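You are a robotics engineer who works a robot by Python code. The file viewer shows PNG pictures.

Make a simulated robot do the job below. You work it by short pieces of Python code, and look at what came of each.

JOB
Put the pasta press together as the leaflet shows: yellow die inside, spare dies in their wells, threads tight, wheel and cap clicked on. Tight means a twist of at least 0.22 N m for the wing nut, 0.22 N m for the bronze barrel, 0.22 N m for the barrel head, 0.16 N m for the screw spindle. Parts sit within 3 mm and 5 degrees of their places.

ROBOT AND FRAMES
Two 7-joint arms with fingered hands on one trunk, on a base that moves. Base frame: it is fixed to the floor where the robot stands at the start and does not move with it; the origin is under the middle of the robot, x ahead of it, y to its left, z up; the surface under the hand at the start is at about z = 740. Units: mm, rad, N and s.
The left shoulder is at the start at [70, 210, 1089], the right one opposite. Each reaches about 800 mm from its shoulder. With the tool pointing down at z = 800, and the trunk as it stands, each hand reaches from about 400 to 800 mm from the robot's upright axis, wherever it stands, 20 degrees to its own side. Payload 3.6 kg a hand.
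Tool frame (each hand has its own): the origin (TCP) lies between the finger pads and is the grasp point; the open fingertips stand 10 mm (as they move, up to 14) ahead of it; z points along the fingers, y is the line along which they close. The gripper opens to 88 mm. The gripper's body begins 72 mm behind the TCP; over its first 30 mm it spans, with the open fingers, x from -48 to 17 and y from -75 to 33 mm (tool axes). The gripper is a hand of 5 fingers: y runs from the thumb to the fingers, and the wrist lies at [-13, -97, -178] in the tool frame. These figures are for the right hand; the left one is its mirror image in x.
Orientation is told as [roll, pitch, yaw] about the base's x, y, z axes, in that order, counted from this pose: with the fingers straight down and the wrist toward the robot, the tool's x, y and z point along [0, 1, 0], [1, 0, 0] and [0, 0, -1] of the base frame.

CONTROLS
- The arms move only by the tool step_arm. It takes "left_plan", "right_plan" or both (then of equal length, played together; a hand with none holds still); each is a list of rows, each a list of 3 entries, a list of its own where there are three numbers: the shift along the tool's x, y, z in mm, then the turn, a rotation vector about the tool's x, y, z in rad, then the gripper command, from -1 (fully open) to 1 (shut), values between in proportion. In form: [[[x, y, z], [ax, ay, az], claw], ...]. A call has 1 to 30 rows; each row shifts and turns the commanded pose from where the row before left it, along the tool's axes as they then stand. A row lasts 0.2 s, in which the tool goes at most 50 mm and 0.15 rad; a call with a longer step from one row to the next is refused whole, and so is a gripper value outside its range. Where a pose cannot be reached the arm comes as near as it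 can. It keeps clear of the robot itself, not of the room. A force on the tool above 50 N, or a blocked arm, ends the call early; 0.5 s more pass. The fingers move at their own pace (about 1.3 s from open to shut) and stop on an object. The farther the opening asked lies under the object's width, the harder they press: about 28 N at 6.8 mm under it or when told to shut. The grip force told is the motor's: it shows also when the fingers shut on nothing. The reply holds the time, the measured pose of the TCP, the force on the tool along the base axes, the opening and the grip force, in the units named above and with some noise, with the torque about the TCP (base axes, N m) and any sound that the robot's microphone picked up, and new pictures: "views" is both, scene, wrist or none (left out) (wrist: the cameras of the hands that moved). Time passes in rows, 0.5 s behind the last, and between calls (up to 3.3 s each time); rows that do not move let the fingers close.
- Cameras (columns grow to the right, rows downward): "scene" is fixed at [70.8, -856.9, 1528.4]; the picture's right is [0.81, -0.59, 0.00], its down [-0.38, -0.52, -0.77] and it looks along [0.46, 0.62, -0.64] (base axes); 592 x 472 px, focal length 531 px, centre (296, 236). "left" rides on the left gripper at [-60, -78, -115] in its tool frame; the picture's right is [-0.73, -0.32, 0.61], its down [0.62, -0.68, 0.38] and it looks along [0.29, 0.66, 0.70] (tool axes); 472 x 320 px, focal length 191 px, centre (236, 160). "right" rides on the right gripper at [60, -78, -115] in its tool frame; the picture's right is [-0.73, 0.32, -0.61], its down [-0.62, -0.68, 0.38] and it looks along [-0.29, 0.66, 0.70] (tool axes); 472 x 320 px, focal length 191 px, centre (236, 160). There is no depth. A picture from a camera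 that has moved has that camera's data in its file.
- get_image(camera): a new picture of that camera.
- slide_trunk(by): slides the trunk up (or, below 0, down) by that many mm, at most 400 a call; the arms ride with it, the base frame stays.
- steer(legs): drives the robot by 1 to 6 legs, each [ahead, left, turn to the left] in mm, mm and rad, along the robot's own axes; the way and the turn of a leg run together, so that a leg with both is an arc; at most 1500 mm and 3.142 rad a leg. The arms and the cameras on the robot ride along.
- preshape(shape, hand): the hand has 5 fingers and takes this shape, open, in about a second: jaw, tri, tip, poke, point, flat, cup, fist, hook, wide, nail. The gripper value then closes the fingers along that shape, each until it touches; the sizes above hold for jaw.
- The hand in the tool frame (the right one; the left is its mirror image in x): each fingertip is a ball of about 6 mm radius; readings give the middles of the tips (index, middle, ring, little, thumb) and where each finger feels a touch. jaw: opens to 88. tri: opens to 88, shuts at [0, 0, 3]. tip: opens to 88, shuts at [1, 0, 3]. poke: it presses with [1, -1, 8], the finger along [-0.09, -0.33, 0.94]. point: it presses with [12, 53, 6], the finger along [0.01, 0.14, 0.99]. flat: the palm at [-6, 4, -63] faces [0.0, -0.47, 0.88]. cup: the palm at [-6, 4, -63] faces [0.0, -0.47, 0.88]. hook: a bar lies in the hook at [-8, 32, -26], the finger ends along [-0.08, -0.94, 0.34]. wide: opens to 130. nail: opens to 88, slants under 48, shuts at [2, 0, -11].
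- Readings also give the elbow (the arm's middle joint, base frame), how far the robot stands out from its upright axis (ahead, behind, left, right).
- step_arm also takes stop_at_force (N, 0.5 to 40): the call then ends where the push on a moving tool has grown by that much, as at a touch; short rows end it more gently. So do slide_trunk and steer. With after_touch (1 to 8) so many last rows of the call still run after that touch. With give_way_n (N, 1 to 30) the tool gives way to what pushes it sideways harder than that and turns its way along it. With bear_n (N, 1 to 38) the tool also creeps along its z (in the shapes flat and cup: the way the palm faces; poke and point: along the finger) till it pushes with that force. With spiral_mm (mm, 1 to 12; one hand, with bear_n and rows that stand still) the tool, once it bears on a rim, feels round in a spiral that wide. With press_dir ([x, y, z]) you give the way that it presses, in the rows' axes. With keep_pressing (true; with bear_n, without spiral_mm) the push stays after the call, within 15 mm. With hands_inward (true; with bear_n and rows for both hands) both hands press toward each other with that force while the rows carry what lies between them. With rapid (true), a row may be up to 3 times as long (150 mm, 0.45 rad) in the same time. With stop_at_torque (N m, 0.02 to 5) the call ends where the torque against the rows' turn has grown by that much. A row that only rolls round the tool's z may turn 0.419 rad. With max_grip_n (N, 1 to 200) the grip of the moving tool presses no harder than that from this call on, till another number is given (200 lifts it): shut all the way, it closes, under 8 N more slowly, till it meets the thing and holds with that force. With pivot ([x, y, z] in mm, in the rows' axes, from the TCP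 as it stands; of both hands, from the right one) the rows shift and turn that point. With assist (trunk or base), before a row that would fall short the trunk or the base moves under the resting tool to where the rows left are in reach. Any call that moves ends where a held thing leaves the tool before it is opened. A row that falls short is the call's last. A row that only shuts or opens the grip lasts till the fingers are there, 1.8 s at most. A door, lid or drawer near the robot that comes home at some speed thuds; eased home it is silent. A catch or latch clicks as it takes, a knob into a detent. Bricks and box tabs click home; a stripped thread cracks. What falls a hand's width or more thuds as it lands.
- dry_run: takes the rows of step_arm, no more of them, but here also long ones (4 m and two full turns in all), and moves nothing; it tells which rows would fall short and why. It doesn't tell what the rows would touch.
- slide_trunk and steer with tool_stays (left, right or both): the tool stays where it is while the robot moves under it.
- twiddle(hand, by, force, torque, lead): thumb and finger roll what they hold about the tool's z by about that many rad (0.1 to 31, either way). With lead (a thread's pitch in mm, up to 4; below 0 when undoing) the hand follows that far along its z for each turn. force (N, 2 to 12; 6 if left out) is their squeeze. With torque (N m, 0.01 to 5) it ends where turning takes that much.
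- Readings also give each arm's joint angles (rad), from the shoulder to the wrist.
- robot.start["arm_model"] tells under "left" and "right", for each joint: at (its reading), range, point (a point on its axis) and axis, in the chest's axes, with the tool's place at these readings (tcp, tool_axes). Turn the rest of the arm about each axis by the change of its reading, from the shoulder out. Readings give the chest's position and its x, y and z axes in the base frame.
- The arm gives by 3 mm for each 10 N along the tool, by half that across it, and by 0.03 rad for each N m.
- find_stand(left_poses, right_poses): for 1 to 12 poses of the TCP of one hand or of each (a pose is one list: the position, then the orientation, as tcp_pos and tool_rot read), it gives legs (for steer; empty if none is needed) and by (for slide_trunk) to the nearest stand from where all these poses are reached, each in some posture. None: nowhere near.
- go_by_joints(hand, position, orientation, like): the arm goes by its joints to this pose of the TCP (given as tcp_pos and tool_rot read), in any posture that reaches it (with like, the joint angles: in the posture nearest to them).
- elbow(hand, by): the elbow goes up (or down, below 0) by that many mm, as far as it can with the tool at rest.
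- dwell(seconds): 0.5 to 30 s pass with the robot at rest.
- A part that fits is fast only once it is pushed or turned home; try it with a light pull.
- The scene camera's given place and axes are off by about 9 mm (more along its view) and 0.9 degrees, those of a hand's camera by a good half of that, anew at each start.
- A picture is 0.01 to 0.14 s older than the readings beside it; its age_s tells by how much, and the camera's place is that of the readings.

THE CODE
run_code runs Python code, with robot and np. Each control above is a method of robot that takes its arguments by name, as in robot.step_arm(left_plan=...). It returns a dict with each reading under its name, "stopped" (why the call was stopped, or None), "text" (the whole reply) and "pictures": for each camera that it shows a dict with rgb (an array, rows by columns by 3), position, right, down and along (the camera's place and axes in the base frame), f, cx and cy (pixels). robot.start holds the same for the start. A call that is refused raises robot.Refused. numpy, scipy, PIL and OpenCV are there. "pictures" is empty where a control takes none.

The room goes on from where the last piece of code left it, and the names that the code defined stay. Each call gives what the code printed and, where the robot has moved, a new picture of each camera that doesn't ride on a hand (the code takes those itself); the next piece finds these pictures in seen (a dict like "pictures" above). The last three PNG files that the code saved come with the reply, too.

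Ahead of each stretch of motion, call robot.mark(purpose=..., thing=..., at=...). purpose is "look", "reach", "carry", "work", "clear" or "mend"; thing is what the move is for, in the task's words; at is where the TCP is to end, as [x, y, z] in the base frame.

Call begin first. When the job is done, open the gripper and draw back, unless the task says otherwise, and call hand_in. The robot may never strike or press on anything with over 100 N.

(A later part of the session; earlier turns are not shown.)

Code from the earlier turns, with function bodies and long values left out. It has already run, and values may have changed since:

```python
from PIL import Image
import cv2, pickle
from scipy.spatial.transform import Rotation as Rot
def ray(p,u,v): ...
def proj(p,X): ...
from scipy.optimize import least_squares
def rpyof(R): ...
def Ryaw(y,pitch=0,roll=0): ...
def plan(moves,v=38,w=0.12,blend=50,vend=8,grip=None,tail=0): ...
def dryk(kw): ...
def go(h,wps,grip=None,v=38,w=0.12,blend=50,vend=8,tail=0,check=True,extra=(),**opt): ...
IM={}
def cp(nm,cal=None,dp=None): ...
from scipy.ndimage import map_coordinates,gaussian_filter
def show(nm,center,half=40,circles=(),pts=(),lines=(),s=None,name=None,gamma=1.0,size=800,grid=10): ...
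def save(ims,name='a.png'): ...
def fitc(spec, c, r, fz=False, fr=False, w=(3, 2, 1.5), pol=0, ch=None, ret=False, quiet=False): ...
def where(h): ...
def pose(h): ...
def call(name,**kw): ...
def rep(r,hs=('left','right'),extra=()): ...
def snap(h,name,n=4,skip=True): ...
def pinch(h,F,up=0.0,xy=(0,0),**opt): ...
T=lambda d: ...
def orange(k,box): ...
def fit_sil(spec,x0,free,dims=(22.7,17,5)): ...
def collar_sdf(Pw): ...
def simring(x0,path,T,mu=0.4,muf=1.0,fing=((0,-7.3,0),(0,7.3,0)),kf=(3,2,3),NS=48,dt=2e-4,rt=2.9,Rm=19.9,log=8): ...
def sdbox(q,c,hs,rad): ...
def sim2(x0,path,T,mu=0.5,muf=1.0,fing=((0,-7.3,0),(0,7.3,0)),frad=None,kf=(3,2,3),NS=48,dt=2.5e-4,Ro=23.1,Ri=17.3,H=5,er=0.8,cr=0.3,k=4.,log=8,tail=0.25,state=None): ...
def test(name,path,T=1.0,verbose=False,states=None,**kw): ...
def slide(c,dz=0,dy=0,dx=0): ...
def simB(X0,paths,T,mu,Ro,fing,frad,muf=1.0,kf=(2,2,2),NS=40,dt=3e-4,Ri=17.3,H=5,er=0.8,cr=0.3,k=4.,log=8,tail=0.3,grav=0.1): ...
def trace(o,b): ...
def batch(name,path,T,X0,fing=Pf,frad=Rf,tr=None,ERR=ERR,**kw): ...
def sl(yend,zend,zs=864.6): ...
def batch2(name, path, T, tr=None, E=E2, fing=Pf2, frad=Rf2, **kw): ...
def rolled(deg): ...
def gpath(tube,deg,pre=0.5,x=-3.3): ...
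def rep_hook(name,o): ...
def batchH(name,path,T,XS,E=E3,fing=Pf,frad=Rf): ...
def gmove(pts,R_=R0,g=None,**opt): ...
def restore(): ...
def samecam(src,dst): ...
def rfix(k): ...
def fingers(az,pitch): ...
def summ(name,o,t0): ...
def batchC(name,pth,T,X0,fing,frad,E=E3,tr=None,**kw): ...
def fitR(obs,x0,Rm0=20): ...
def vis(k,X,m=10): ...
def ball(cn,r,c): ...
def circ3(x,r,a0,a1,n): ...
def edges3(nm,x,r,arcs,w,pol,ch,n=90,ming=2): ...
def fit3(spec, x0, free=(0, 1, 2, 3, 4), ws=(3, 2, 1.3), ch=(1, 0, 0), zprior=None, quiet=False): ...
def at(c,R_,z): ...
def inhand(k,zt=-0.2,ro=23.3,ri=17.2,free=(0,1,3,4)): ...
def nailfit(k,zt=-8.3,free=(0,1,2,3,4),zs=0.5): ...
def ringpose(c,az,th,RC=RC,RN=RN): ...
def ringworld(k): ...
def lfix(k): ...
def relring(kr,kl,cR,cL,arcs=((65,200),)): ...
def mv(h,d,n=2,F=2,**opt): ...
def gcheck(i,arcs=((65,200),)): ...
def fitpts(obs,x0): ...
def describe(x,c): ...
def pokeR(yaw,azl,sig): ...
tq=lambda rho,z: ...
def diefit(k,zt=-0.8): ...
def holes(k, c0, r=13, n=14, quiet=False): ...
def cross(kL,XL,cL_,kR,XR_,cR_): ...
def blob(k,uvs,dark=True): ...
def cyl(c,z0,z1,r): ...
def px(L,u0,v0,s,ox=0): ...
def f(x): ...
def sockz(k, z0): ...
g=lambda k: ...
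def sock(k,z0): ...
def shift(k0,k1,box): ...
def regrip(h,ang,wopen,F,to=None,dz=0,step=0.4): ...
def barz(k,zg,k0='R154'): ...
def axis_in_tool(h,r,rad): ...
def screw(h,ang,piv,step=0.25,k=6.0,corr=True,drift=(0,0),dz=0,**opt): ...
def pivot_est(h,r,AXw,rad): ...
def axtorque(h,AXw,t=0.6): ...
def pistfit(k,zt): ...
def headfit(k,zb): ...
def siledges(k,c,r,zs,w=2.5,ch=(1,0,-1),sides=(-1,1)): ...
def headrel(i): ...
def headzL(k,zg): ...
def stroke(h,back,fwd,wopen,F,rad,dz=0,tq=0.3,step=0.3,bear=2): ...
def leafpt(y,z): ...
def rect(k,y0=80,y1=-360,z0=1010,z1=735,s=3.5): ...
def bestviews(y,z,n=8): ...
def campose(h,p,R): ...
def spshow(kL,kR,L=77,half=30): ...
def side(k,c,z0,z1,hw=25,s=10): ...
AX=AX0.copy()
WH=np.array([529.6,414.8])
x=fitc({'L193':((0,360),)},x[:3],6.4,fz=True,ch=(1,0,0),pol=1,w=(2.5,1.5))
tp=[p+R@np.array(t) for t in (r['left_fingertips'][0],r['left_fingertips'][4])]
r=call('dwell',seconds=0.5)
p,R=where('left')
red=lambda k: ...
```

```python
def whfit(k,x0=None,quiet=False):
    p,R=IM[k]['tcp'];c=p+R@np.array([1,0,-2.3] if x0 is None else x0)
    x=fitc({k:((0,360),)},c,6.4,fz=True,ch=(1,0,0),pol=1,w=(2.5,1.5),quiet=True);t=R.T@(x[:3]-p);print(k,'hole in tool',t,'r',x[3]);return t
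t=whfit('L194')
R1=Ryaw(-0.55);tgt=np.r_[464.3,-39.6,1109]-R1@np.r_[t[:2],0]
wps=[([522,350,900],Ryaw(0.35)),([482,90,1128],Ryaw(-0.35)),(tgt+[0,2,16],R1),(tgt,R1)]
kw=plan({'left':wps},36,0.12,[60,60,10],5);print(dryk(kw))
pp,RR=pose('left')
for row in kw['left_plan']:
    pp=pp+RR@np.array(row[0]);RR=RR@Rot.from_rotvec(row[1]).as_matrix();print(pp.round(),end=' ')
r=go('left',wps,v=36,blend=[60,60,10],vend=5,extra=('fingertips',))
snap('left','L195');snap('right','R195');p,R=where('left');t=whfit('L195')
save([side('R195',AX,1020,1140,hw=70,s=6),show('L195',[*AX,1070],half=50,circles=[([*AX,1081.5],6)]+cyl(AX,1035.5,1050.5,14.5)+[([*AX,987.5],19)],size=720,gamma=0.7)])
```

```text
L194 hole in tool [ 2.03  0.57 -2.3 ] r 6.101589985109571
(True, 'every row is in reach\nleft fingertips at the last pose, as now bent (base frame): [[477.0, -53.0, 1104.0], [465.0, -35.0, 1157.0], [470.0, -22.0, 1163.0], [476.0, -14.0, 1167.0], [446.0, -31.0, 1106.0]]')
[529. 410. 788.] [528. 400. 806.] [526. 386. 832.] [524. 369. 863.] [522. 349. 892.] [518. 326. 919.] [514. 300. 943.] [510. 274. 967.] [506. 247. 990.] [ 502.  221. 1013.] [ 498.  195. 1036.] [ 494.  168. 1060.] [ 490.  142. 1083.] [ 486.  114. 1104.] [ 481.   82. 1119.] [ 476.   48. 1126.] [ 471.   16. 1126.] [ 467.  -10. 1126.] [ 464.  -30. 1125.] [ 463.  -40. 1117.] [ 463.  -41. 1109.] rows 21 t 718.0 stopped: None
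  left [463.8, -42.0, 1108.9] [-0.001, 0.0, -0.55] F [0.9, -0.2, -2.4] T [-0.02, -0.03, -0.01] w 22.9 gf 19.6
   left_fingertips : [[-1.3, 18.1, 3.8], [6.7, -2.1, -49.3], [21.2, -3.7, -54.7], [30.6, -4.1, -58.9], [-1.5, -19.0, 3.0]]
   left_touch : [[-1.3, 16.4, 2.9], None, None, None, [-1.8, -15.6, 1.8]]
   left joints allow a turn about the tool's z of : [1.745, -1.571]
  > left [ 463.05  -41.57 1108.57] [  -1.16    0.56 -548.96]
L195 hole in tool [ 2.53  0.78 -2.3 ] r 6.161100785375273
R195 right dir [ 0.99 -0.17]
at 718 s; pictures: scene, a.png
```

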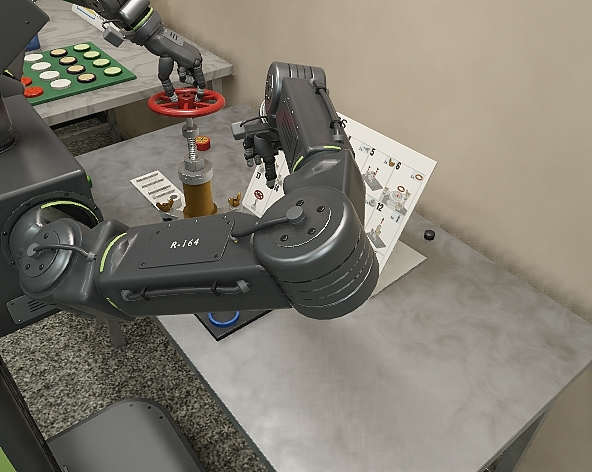

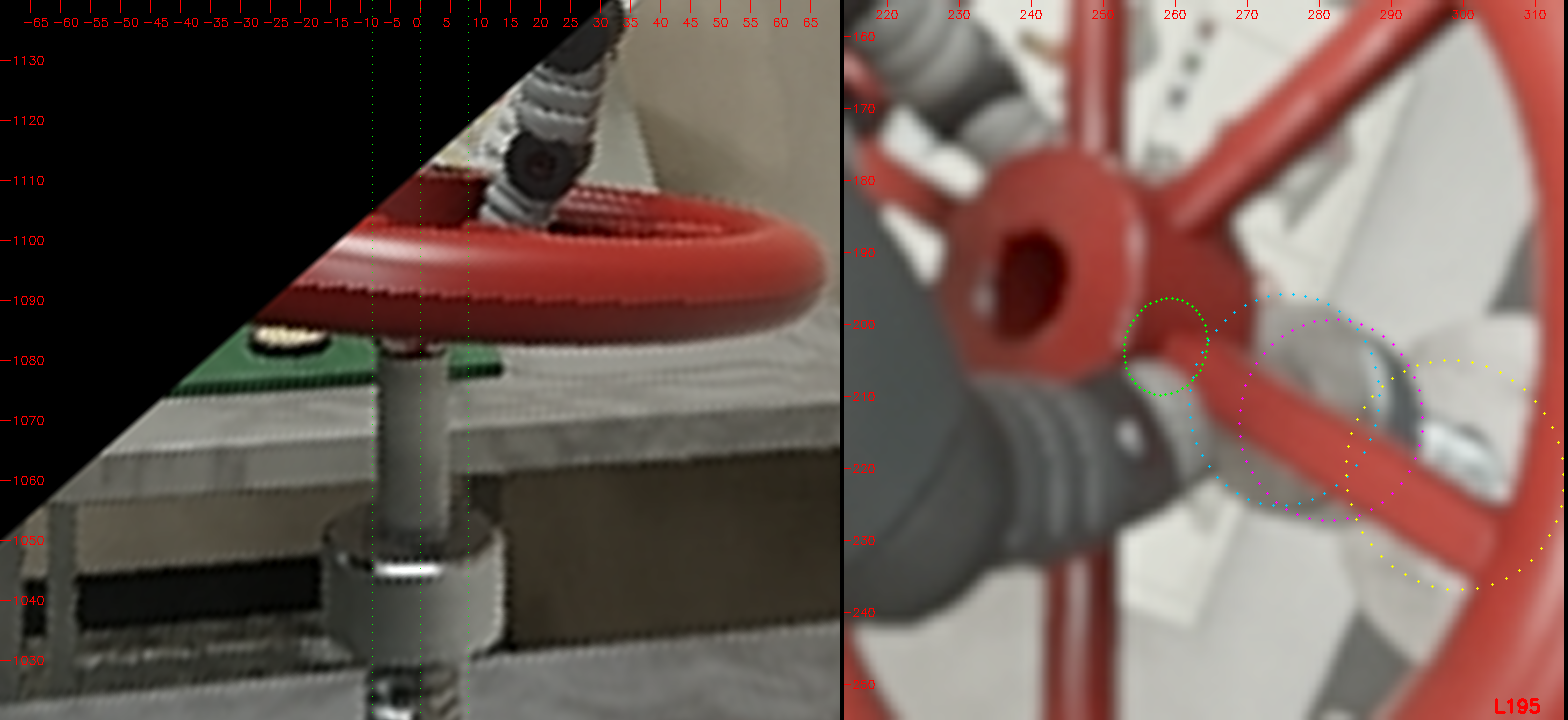

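```python
from skimage import measure as _m
```

```text
Traceback (most recent call last):
  File "code330", line 1, in <module>
    from skimage import measure as _m
ModuleNotFoundError: No module named 'skimage'
at 718 s; pictures: none, as the robot has not moved
```

```python
def torsil(P,c,n,Rr,a,m=90):
    # silhouette points (outer, inner) of a torus
    e1=np.cross(n,[0,1,0]);e1/=np.linalg.norm(e1);e2=np.cross(n,e1);out=[]
    for th in np.linspace(0,2*np.pi,m,endpoint=False):
        rd=np.cos(th)*e1+np.sin(th)*e2;q=c+Rr*rd;v=P['position']-q;A,B=v@rd,v@n;D=np.hypot(A,B);ph0=np.arctan2(B,A);dl=np.arccos(a/D)
        for s in(-1,1):
            nr=np.cos(ph0+s*dl)*rd+np.sin(ph0+s*dl)*n;out.append((q+a*nr,nr))
    return out
def toredges(k,x,w):
    P=cp(k);n=Rot.from_rotvec([x[3],x[4],0]).apply([0,0,1]);rgb=P['rgb'].astype(float);g=rgb[...,1]*.6+rgb[...,2]*.4;red=(rgb[...,0]-rgb[...,1])/(rgb.sum(2)/3+20);E=[];ts=np.arange(-w,w+.01,.1)
    for X,nr in torsil(P,x[:3],n,x[5],x[6]):
        uv=proj(P,X);d=proj(P,X+nr)-uv;d/=np.linalg.norm(d)
        if not(5<uv[0]<467 and 5<uv[1]<315):continue
        f=lambda im,t:map_coordinates(im,[uv[1]+d[1]*t-.5,uv[0]+d[0]*t-.5],order=1)
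        if f(red,np.array([-w-1.]))[0]<0.4 or f(red,np.array([w+1.]))[0]>0.2 or f(g,np.array([w+1.]))[0]<f(g,np.array([-w-1.]))[0]+25:continue
        e=gaussian_filter(f(g,ts+.7)-f(g,ts-.7),3,mode='nearest');i=e.argmax()
        if 0<i<len(ts)-1:E.append(uv+d*ts[i])
    return np.array(E)
def torres(k,E,x):
    P=cp(k);n=Rot.from_rotvec([x[3],x[4],0]).apply([0,0,1]);e1=np.cross(n,[0,1,0]);e1/=np.linalg.norm(e1);e2=np.cross(n,e1)
    th=np.linspace(0,2*np.pi,1440);C=x[:3]+x[5]*(np.cos(th)[:,None]*e1+np.sin(th)[:,None]*e2)-P['position']
    D=np.array([ray(P,*q)[1] for q in E]);t=D@C.T;d=np.sqrt(np.maximum((C**2).sum(1)[None]-t**2,0));i=d.argmin(1);ii=np.arange(len(E))
    return (d[ii,i]-x[6])*P['f']/t[ii,i]
def torfit(ks,x0,free,ws=(3,2,1.5)):
    x=np.array(x0,float);free=list(free)
    for w in ws:
        E={k:toredges(k,x,w) for k in ks}
        def f(y):
            xx=x.copy();xx[free]=y;return np.concatenate([torres(k,E[k],xx) for k in ks])
        s=least_squares(f,x[free],loss='cauchy',f_scale=0.3,x_scale=np.array([1,1,1,.02,.02,1,1])[free],diff_step=None);x[free]=s.x
    print(ks,x[:3],'tilt',np.degrees(x[3:5]),'R,a',x[5:],[len(e) for e in E.values()],np.median(abs(s.fun)).round(2));return x
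a=torfit(['L190'],[529.6,414.8,750,0,0,59,7],(0,1,5,6))
b=torfit(['L191'],a,(0,1,5,6));b=torfit(['L191'],a,(0,1,2,3,4))
c=torfit(['L195'],[464.9,-40,1101,0,0,a[5],a[6]],(0,1,2,3,4))
d=torfit(['R195'],[464.9,-40,1099,0,0,a[5],a[6]],(0,2))
for k in['L195']:
    fitc({k:((60,300),)},[464.5,-40,1050.5],14.5,fz=True,fr=True)
```

```text
['L190'] [529.41 414.81 750.  ] tilt [0. 0.] R,a [59.59  6.45] [133] 0.07
['L191'] [530.27 415.45 750.  ] tilt [0. 0.] R,a [59.75  6.62] [107] 0.09
['L191'] [530.05 415.09 750.67] tilt [-0.31 -0.  ] R,a [59.59  6.45] [106] 0.1
['L195'] [ 462.94  -41.31 1101.34] tilt [-5.63  5.56] R,a [59.59  6.45] [115] 0.1
['R195'] [ 463.93  -40.   1096.93] tilt [0. 0.] R,a [59.59  6.45] [7] 0.24
circle [ 462.93  -39.42 1050.5    14.5 ] n 31 med 0.21
at 718 s; pictures: none, as the robot has not moved
```

```python
p4,R4=IM['L194']['tcp']
e=torfit(['L194'],[*(p4+R4@np.array([2,0,7.5])),0,0,a[5],a[6]],(0,1,2,3,4))
r=call('dwell',seconds=1.0);rep(r,['left'],('fingertips',))
snap('left','L196');snap('right','R196');p,R=where('left')
c2=torfit(['L196'],c,(0,1,2,3,4))
n=Rot.from_rotvec([c2[3],c2[4],0]).apply([0,0,1]);print('centre in tool',R.T@(c2[:3]-p),'normal in tool',R.T@n,'bottom',c2[:3]-10*n)
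def tcirc(c,n,r,m=40):
    e1=np.cross(n,[0,1,0]);e1/=np.linalg.norm(e1);e2=np.cross(n,e1);return [c+r*(np.cos(t)*e1+np.sin(t)*e2) for t in np.linspace(0,6.283,m,endpoint=False)]
def dots(k,center,half,pts,size=780,gamma=0.7,**kw):
    im=show(k,center,half=half,size=size,gamma=gamma,**kw);P=cp(k);uv=proj(P,center) if len(center)==3 else np.array(center,float)
    u0=int(np.clip(uv[0]-half,0,472-2*half));v0=int(np.clip(uv[1]-half,0,320-2*half));s=size/(2*half)
    for X in pts:
        q=((proj(P,X)-[u0,v0])*s).round().astype(int);cv2.circle(im,(int(q[0]),int(q[1])),1,(0,255,0),-1)
    return im
pts=tcirc(c2[:3]+10*n,n,15.7)+tcirc(c2[:3]+10*n,n,6.4)+tcirc(c2[:3]-10*n,n,15.7)
save([dots('L196',c2[:3],40,pts),dots('R196',c2[:3],50,pts+[q[0] for q in torsil(cp('R196'),c2[:3],n,c2[5],c2[6])])])
```

```text
['L194'] [528.71 416.37 770.19] tilt [-2.59 -0.3 ] R,a [59.59  6.45] [123] 0.09
t 719.0 stopped: None
  left [463.5, -39.7, 1108.3] [-0.001, 0.0, -0.55] F [-0.5, 0.4, -1.3] T [0.01, -0.05, 0.01] w 22.9 gf 20.3
   left_mean force : [0.03, 0.16, -2.37]
   left_fingertips : [[-1.3, 18.1, 3.8], [6.7, -2.1, -49.3], [21.2, -3.7, -54.7], [30.6, -4.1, -58.9], [-1.5, -19.0, 3.0]]
   left_touch : [[-2.3, 16.0, 3.6], None, None, None, [-1.7, -16.0, 1.7]]
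  > left [ 463.26  -40.95 1108.41] [  -1.04   -0.53 -549.32]
['L196'] [ 463.2   -40.69 1101.14] tilt [-5.66  5.47] R,a [59.59  6.45] [113] 0.14
centre in tool [ 0.2  -0.19  7.26] normal in tool [ 0.13  0.03 -0.99] bottom [ 462.25  -41.68 1091.24]
at 719 s; pictures: scene, a.png
```

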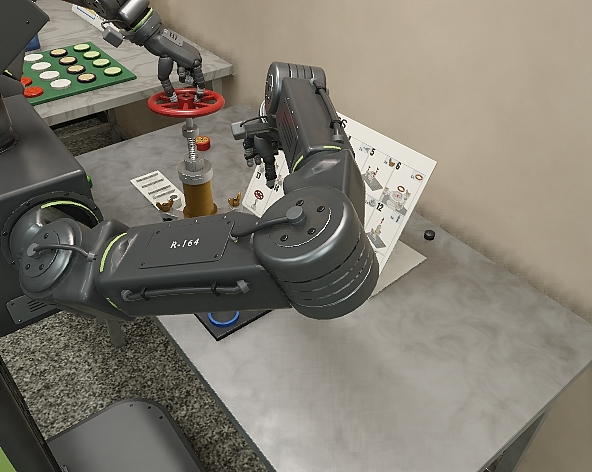

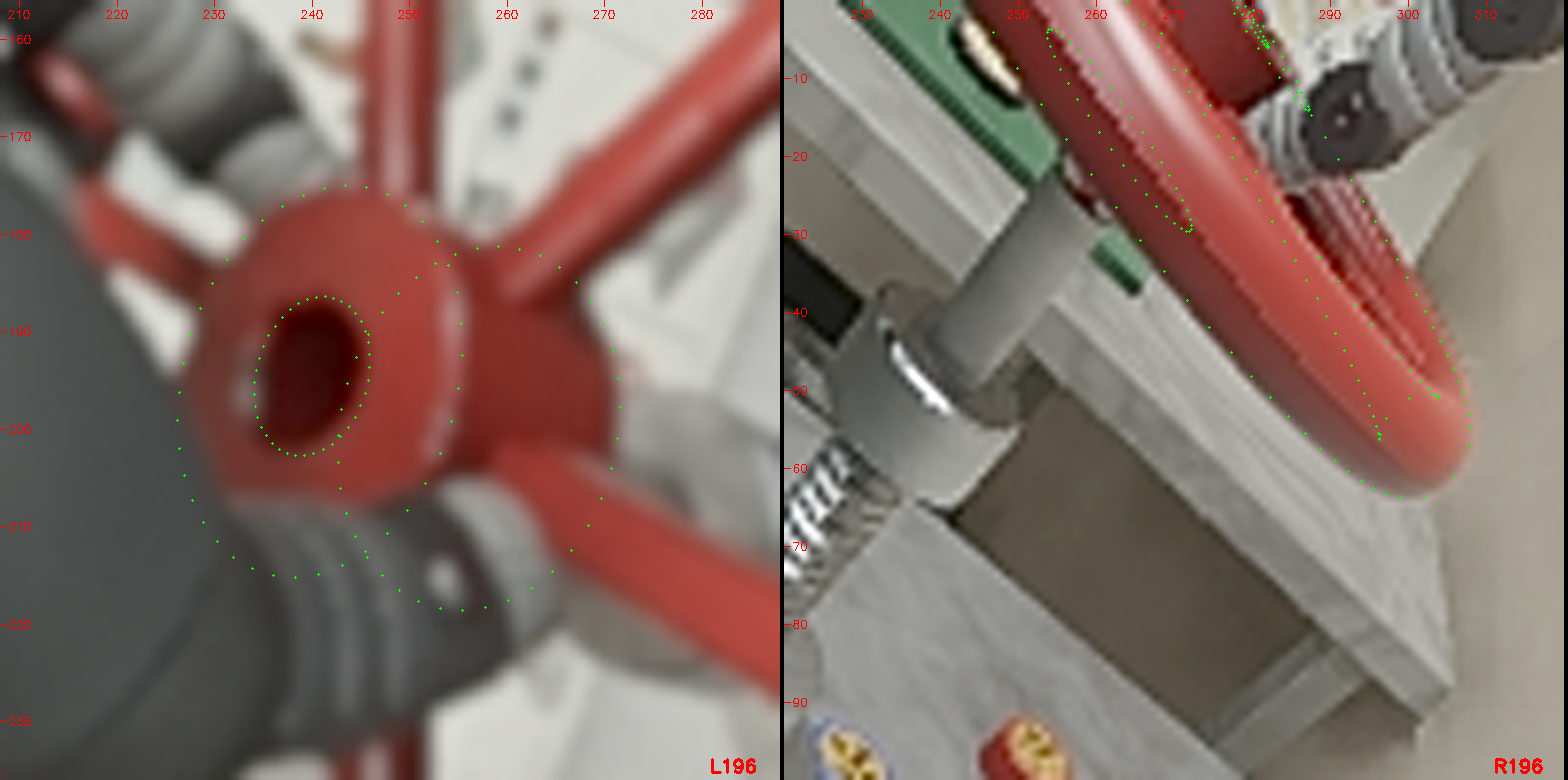

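```python
def colfit(k,c=(463.5,-39.3),show_=False):
    o,n=siledges(k,c,14.5,np.arange(1037,1049,1.5),w=2.0,ch=(.33,.33,.33));return o,n
o,nL=colfit('L196');print(np.round(o,2).tolist(),nL)
o,nR=siledges('R196',(463.5,-39.3),6,np.arange(1058,1080,2),w=1.5,ch=(.33,.33,.33));print(np.round(o,2).tolist(),nR)
save([side('R196',(463.5,-39.3),1025,1115,hw=22,s=10),side('L196',(463.5,-39.3),980,1070,hw=22,s=10),show('L196',[463.3,-39.2,1045],half=25,circles=cyl([463.3,-39.2],1035.5,1050.5,14.5),size=660,gamma=0.8)])
```

```text
[[-1.0, 1037.0, -14.82], [-1.0, 1038.5, -14.81], [-1.0, 1040.0, -15.02], [-1.0, 1041.5, -14.91], [-1.0, 1043.0, -14.71], [-1.0, 1044.5, -14.81], [-1.0, 1046.0, -14.81], [-1.0, 1047.5, -14.7], [1.0, 1037.0, 13.8], [1.0, 1038.5, 13.81], [1.0, 1040.0, 13.91], [1.0, 1041.5, 14.01], [1.0, 1043.0, 14.11], [1.0, 1044.5, 14.11], [1.0, 1046.0, 14.12], [1.0, 1047.5, 14.21]] [-0.09  1.  ]
[[-1.0, 1058.0, -6.59], [-1.0, 1060.0, -6.47], [-1.0, 1062.0, -4.49], [-1.0, 1064.0, -6.58], [-1.0, 1066.0, -6.34], [-1.0, 1068.0, -6.34], [-1.0, 1070.0, -6.0], [-1.0, 1072.0, -5.55], [-1.0, 1074.0, -5.33], [-1.0, 1076.0, -6.67], [-1.0, 1078.0, -6.33], [1.0, 1058.0, 5.66], [1.0, 1060.0, 5.43], [1.0, 1062.0, 5.77], [1.0, 1064.0, 5.55], [1.0, 1066.0, 5.78], [1.0, 1068.0, 5.67], [1.0, 1070.0, 5.67], [1.0, 1072.0, 5.78], [1.0, 1074.0, 5.89], [1.0, 1076.0, 6.0], [1.0, 1078.0, 6.75]] [-0.99  0.17]
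R196 right dir [ 0.99 -0.17]
L196 right dir [ 0.09 -1.  ]
at 719 s; pictures: a.png
```

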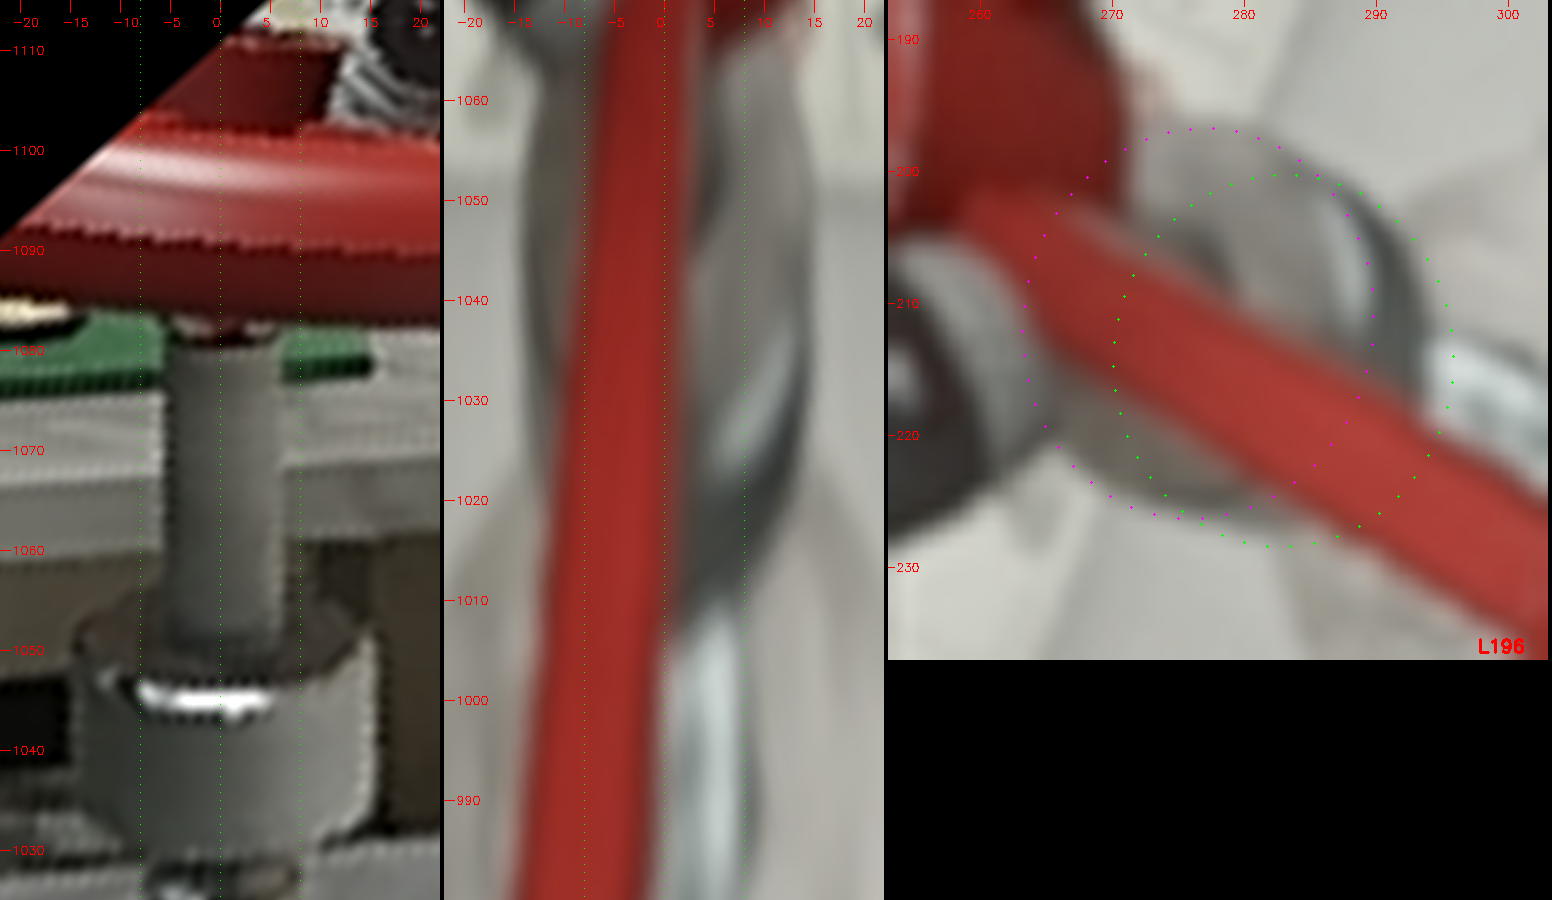

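```python
p,R=pose('left');Q=Rot.from_rotvec([-c2[3],-c2[4],0]).as_matrix()
cn=np.array([463.9,-39.7,1095.5]);R2=Q@R;p2=cn+Q@(p-c2[:3]);print(p2,rpyof(R2))
r=go('left',[(p2,R2)],v=10,w=0.05,vend=4)
snap('left','L197');snap('right','R197');p,R=where('left')
def whcheck(kL,kR,x0):
    c=torfit([kL],x0,(0,1,2,3,4));n=Rot.from_rotvec([c[3],c[4],0]).apply([0,0,1]);print('bottom',c[:3]-10*n)
    o,nL=colfit(kL);sL=np.median(o[o[:,0]<0,2])/2+np.median(o[o[:,0]>0,2])/2
    o,nR=siledges(kR,(463.5,-39.3),6,np.arange(1056,1072,1.5),w=1.5,ch=(.33,.33,.33));sR=np.median(o[o[:,0]<0,2])/2+np.median(o[o[:,0]>0,2])/2
    S=np.array([463.5,-39.3])+np.linalg.solve(np.array([nL,nR]),[sL,sR]);print('shaft',S)
    pts=tcirc(c[:3]+10*n,n,15.7)+tcirc(c[:3]+10*n,n,6.4)+tcirc(c[:3]-10*n,n,15.7)
    save([dots(kL,c[:3],45,pts),dots(kR,c[:3],50,pts+[q[0] for q in torsil(cp(kR),c[:3],n,c[5],c[6])])]);return c,S
c3,S=whcheck('L197','R197',[*cn,0,0,a[5],a[6]])
```

```text
[ 463.27  -40.67 1102.67] [ 0.13 -0.03 -0.55]
rows 4 t 720.2 stopped: None
  left [462.5, -42.1, 1102.5] [0.134, -0.033, -0.551] F [0.0, -0.6, -3.3] T [0.0, -0.02, 0.0] w 22.9 gf 19.6
   left_touch : [[-1.9, 16.4, 3.7], None, None, None, [-2.0, -15.3, 2.0]]
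   left joints allow a turn about the tool's z of : [1.745, -1.396]
  > left [ 462.92  -41.09 1102.98] [ 133.37  -31.4  -551.17]
['L197'] [ 463.42  -40.35 1095.76] tilt [-0.28  0.05] R,a [59.59  6.45] [122] 0.11
bottom [ 463.41  -40.4  1085.76]
shaft [463.72 -39.35]
at 720 s; pictures: scene, a.png
```

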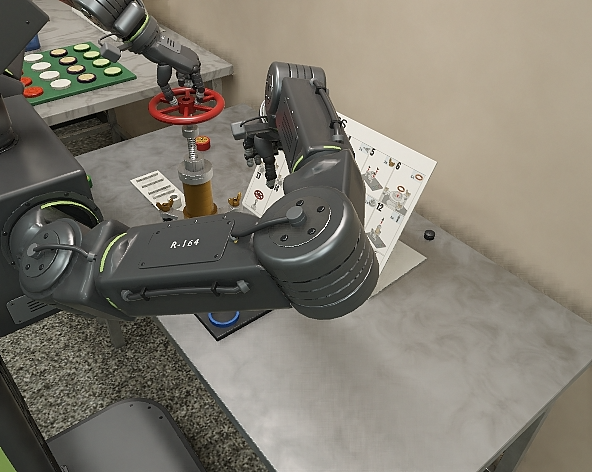

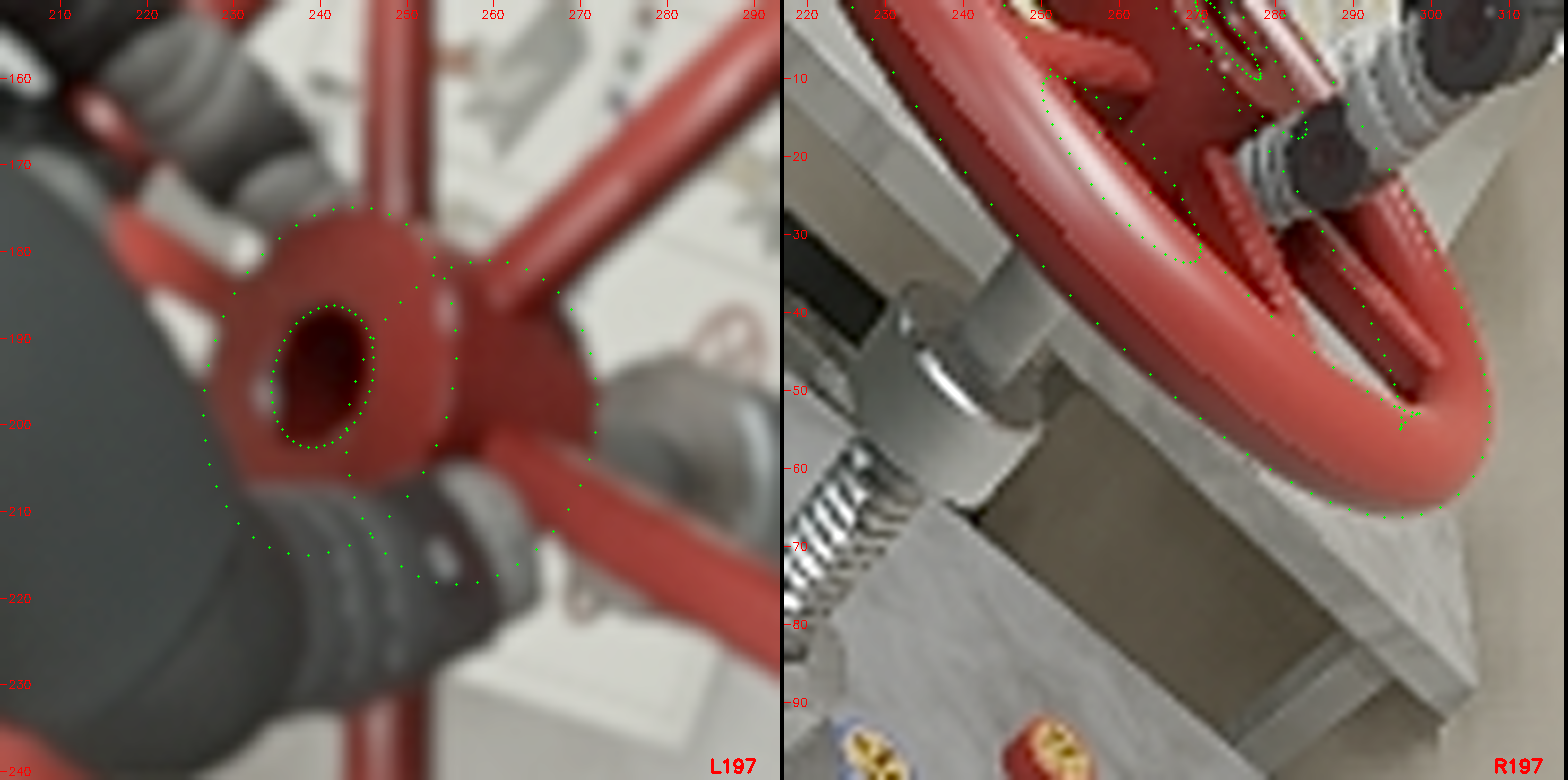

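```python
r=mv('left',[[0.3,1.0,-1.5],[0,0,-1.5],[0,0,-1.5],[0,0,-1.5],[0,0,-2],[0,0,-2]]+[[0,0,-3]]*9,F=3)
snap('left','L198');snap('right','R198');p,R=where('left')
c4=torfit(['L198'],[*(p[:2]+[0.6,0.7]),p[2]-7.2,0,0,a[5],a[6]],(0,1,2,3,4))
save([show('L198',c4[:3],half=45,size=780,gamma=0.7),side('R198',(463.5,-39.3),1020,1125,hw=50,s=7.5)])
```

```text
rows 15 t 723.9 stopped: stopped in row 15 (left hand): the force on the tool changed by as much as was asked; the commanded pose now lies on the row's line, as far along as the tool got
  left [462.5, -40.5, 1070.5] [0.135, -0.031, -0.552] F [0.4, 1.2, -3.5] T [-0.01, -0.01, 0.02] w 22.2 gf 19.7
   left_touch : [[-2.2, 15.4, 2.8], None, None, None, [-1.5, -16.8, 1.7]]
   left joints allow a turn about the tool's z of : [1.92, -1.92]
   heard : snap
  > left [ 462.95  -40.   1070.94] [ 134.25  -31.81 -550.92]
['L198'] [ 463.58  -39.03 1063.64] tilt [-0.08  0.35] R,a [59.59  6.45] [121] 0.14
R198 right dir [ 0.99 -0.17]
at 724 s; pictures: scene, a.png
```

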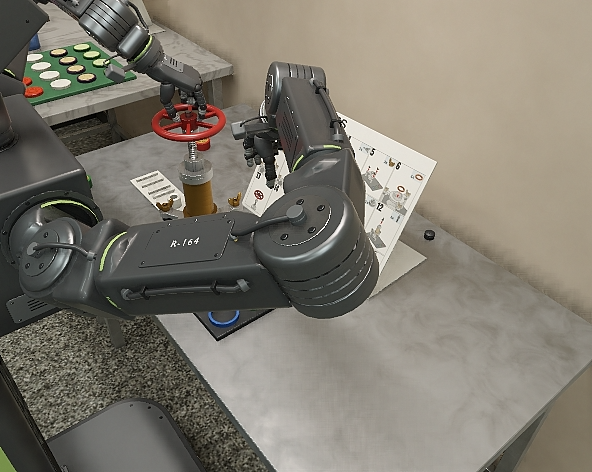

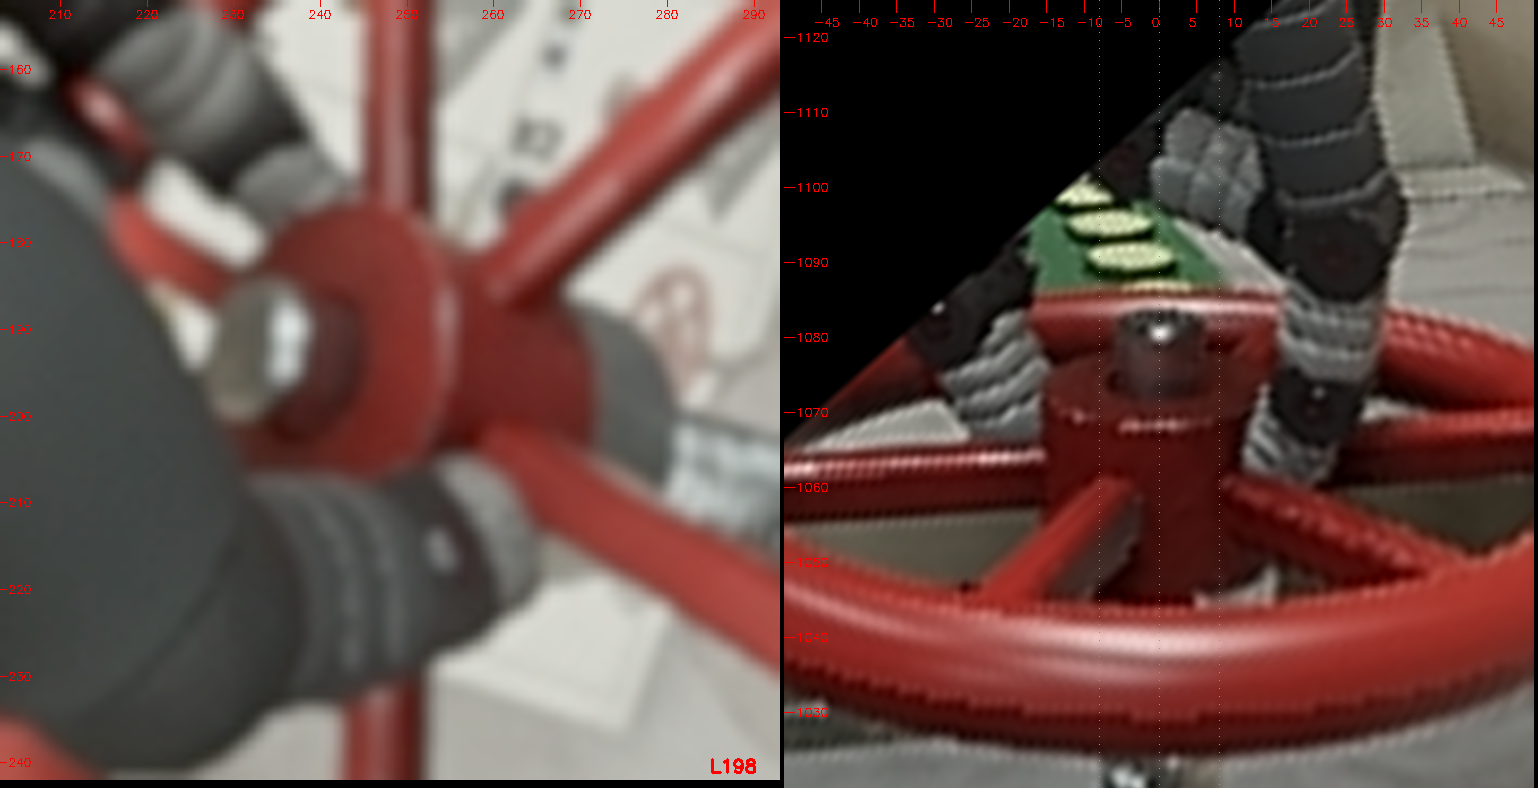

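```python
robot.mark(purpose="work",thing="red wheel",at=[463,-40,1068])
r=mv('left',[0,0,-6],n=6,F=11)
r=call('dwell',seconds=0.5);print(r['left_mean force'],r.get('heard'))
snap('left','L199');snap('right','R199');p,R=where('left')
c5=torfit(['L199'],c4,(0,1,2,3,4))
save([side(k,(463.5,-39.3),1020,1100,hw=35,s=10) for k in('R198','R199')])
```

```text
rows 6 t 725.2 stopped: None
  left [464.4, -42.2, 1068.3] [0.131, -0.034, -0.549] F [0.1, 2.9, 7.4] T [-0.01, 0.06, 0.02] w 22.7 gf 19.9
   left_touch : [[-1.6, 15.9, 2.9], None, None, None, [-1.5, -15.4, 2.6]]
   left joints allow a turn about the tool's z of : [1.92, -2.094]
[-0.69, 2.9, 8.21] None
  > left [ 464.21  -41.87 1068.65] [ 132.03  -33.45 -549.38]
['L199'] [ 464.81  -40.61 1062.49] tilt [-0.08  0.54] R,a [59.59  6.45] [121] 0.13
R198 right dir [ 0.99 -0.17]
R199 right dir [ 0.99 -0.17]
at 726 s; pictures: scene, a.png
```

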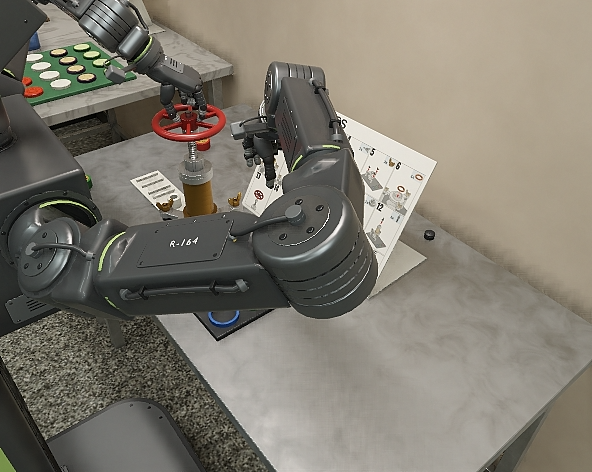

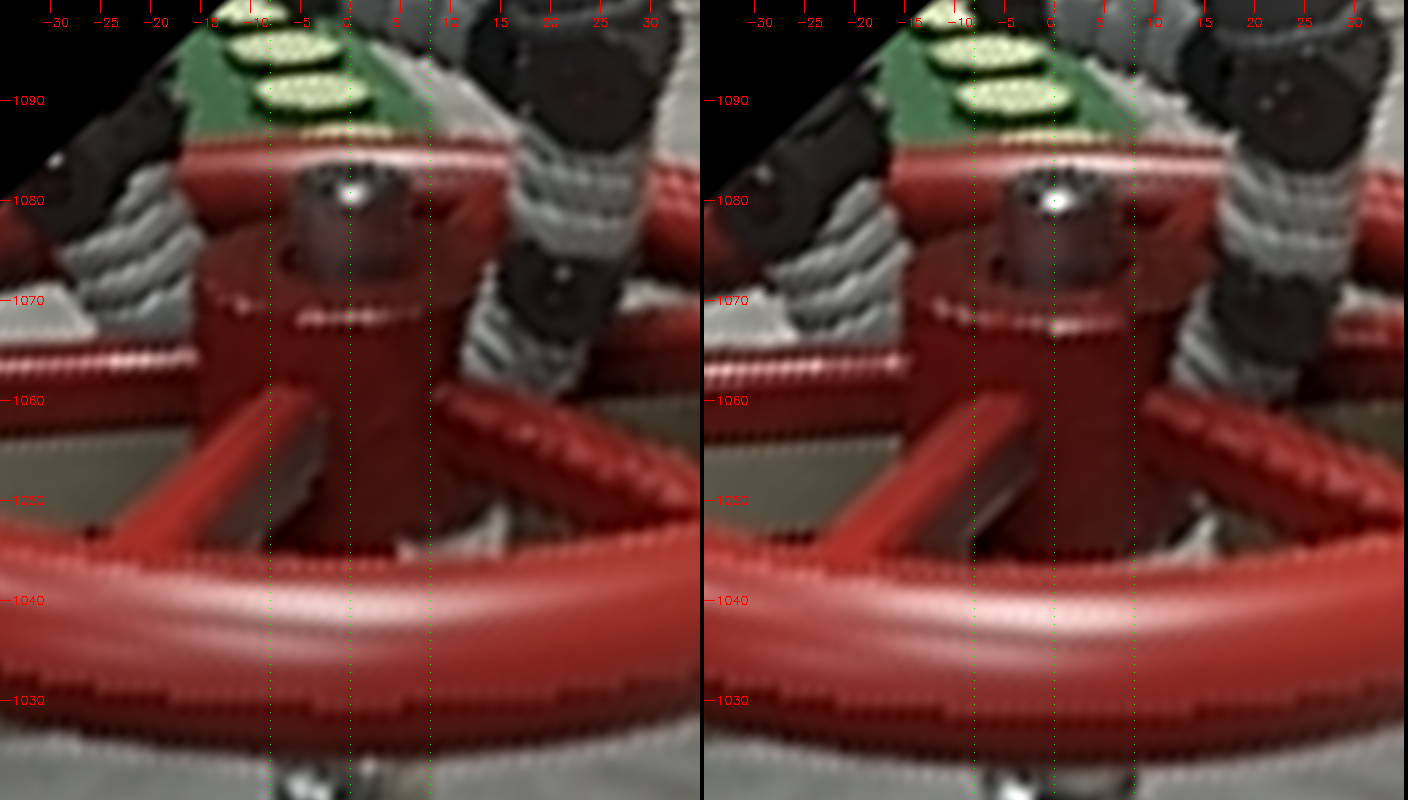

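```python
r=mv('left',[0,0.5,7.6],n=4,F=15)
r=call('dwell',seconds=0.5);print(r['left_mean force'],r.get('heard'))
snap('right','R200');p,R=where('left')
save([side(k,(463.5,-39.3),1020,1100,hw=35,s=10) for k in('R199','R200')])
```

```text
rows 4 t 727.1 stopped: None
  left [464.3, -40.6, 1071.9] [0.133, -0.027, -0.553] F [-1.0, 0.3, -7.6] T [0.06, 0.02, -0.01] w 22.8 gf 19.6
   left_touch : [[-1.0, 15.3, 2.6], None, None, None, [-2.9, -16.6, 2.7]]
   left joints allow a turn about the tool's z of : [1.92, -1.92]
[-0.94, 0.2, -7.31] None
  > left [ 463.62  -40.12 1071.58] [ 133.17  -28.23 -552.24]
R199 right dir [ 0.99 -0.17]
R200 right dir [ 0.99 -0.17]
at 728 s; pictures: scene, a.png
```

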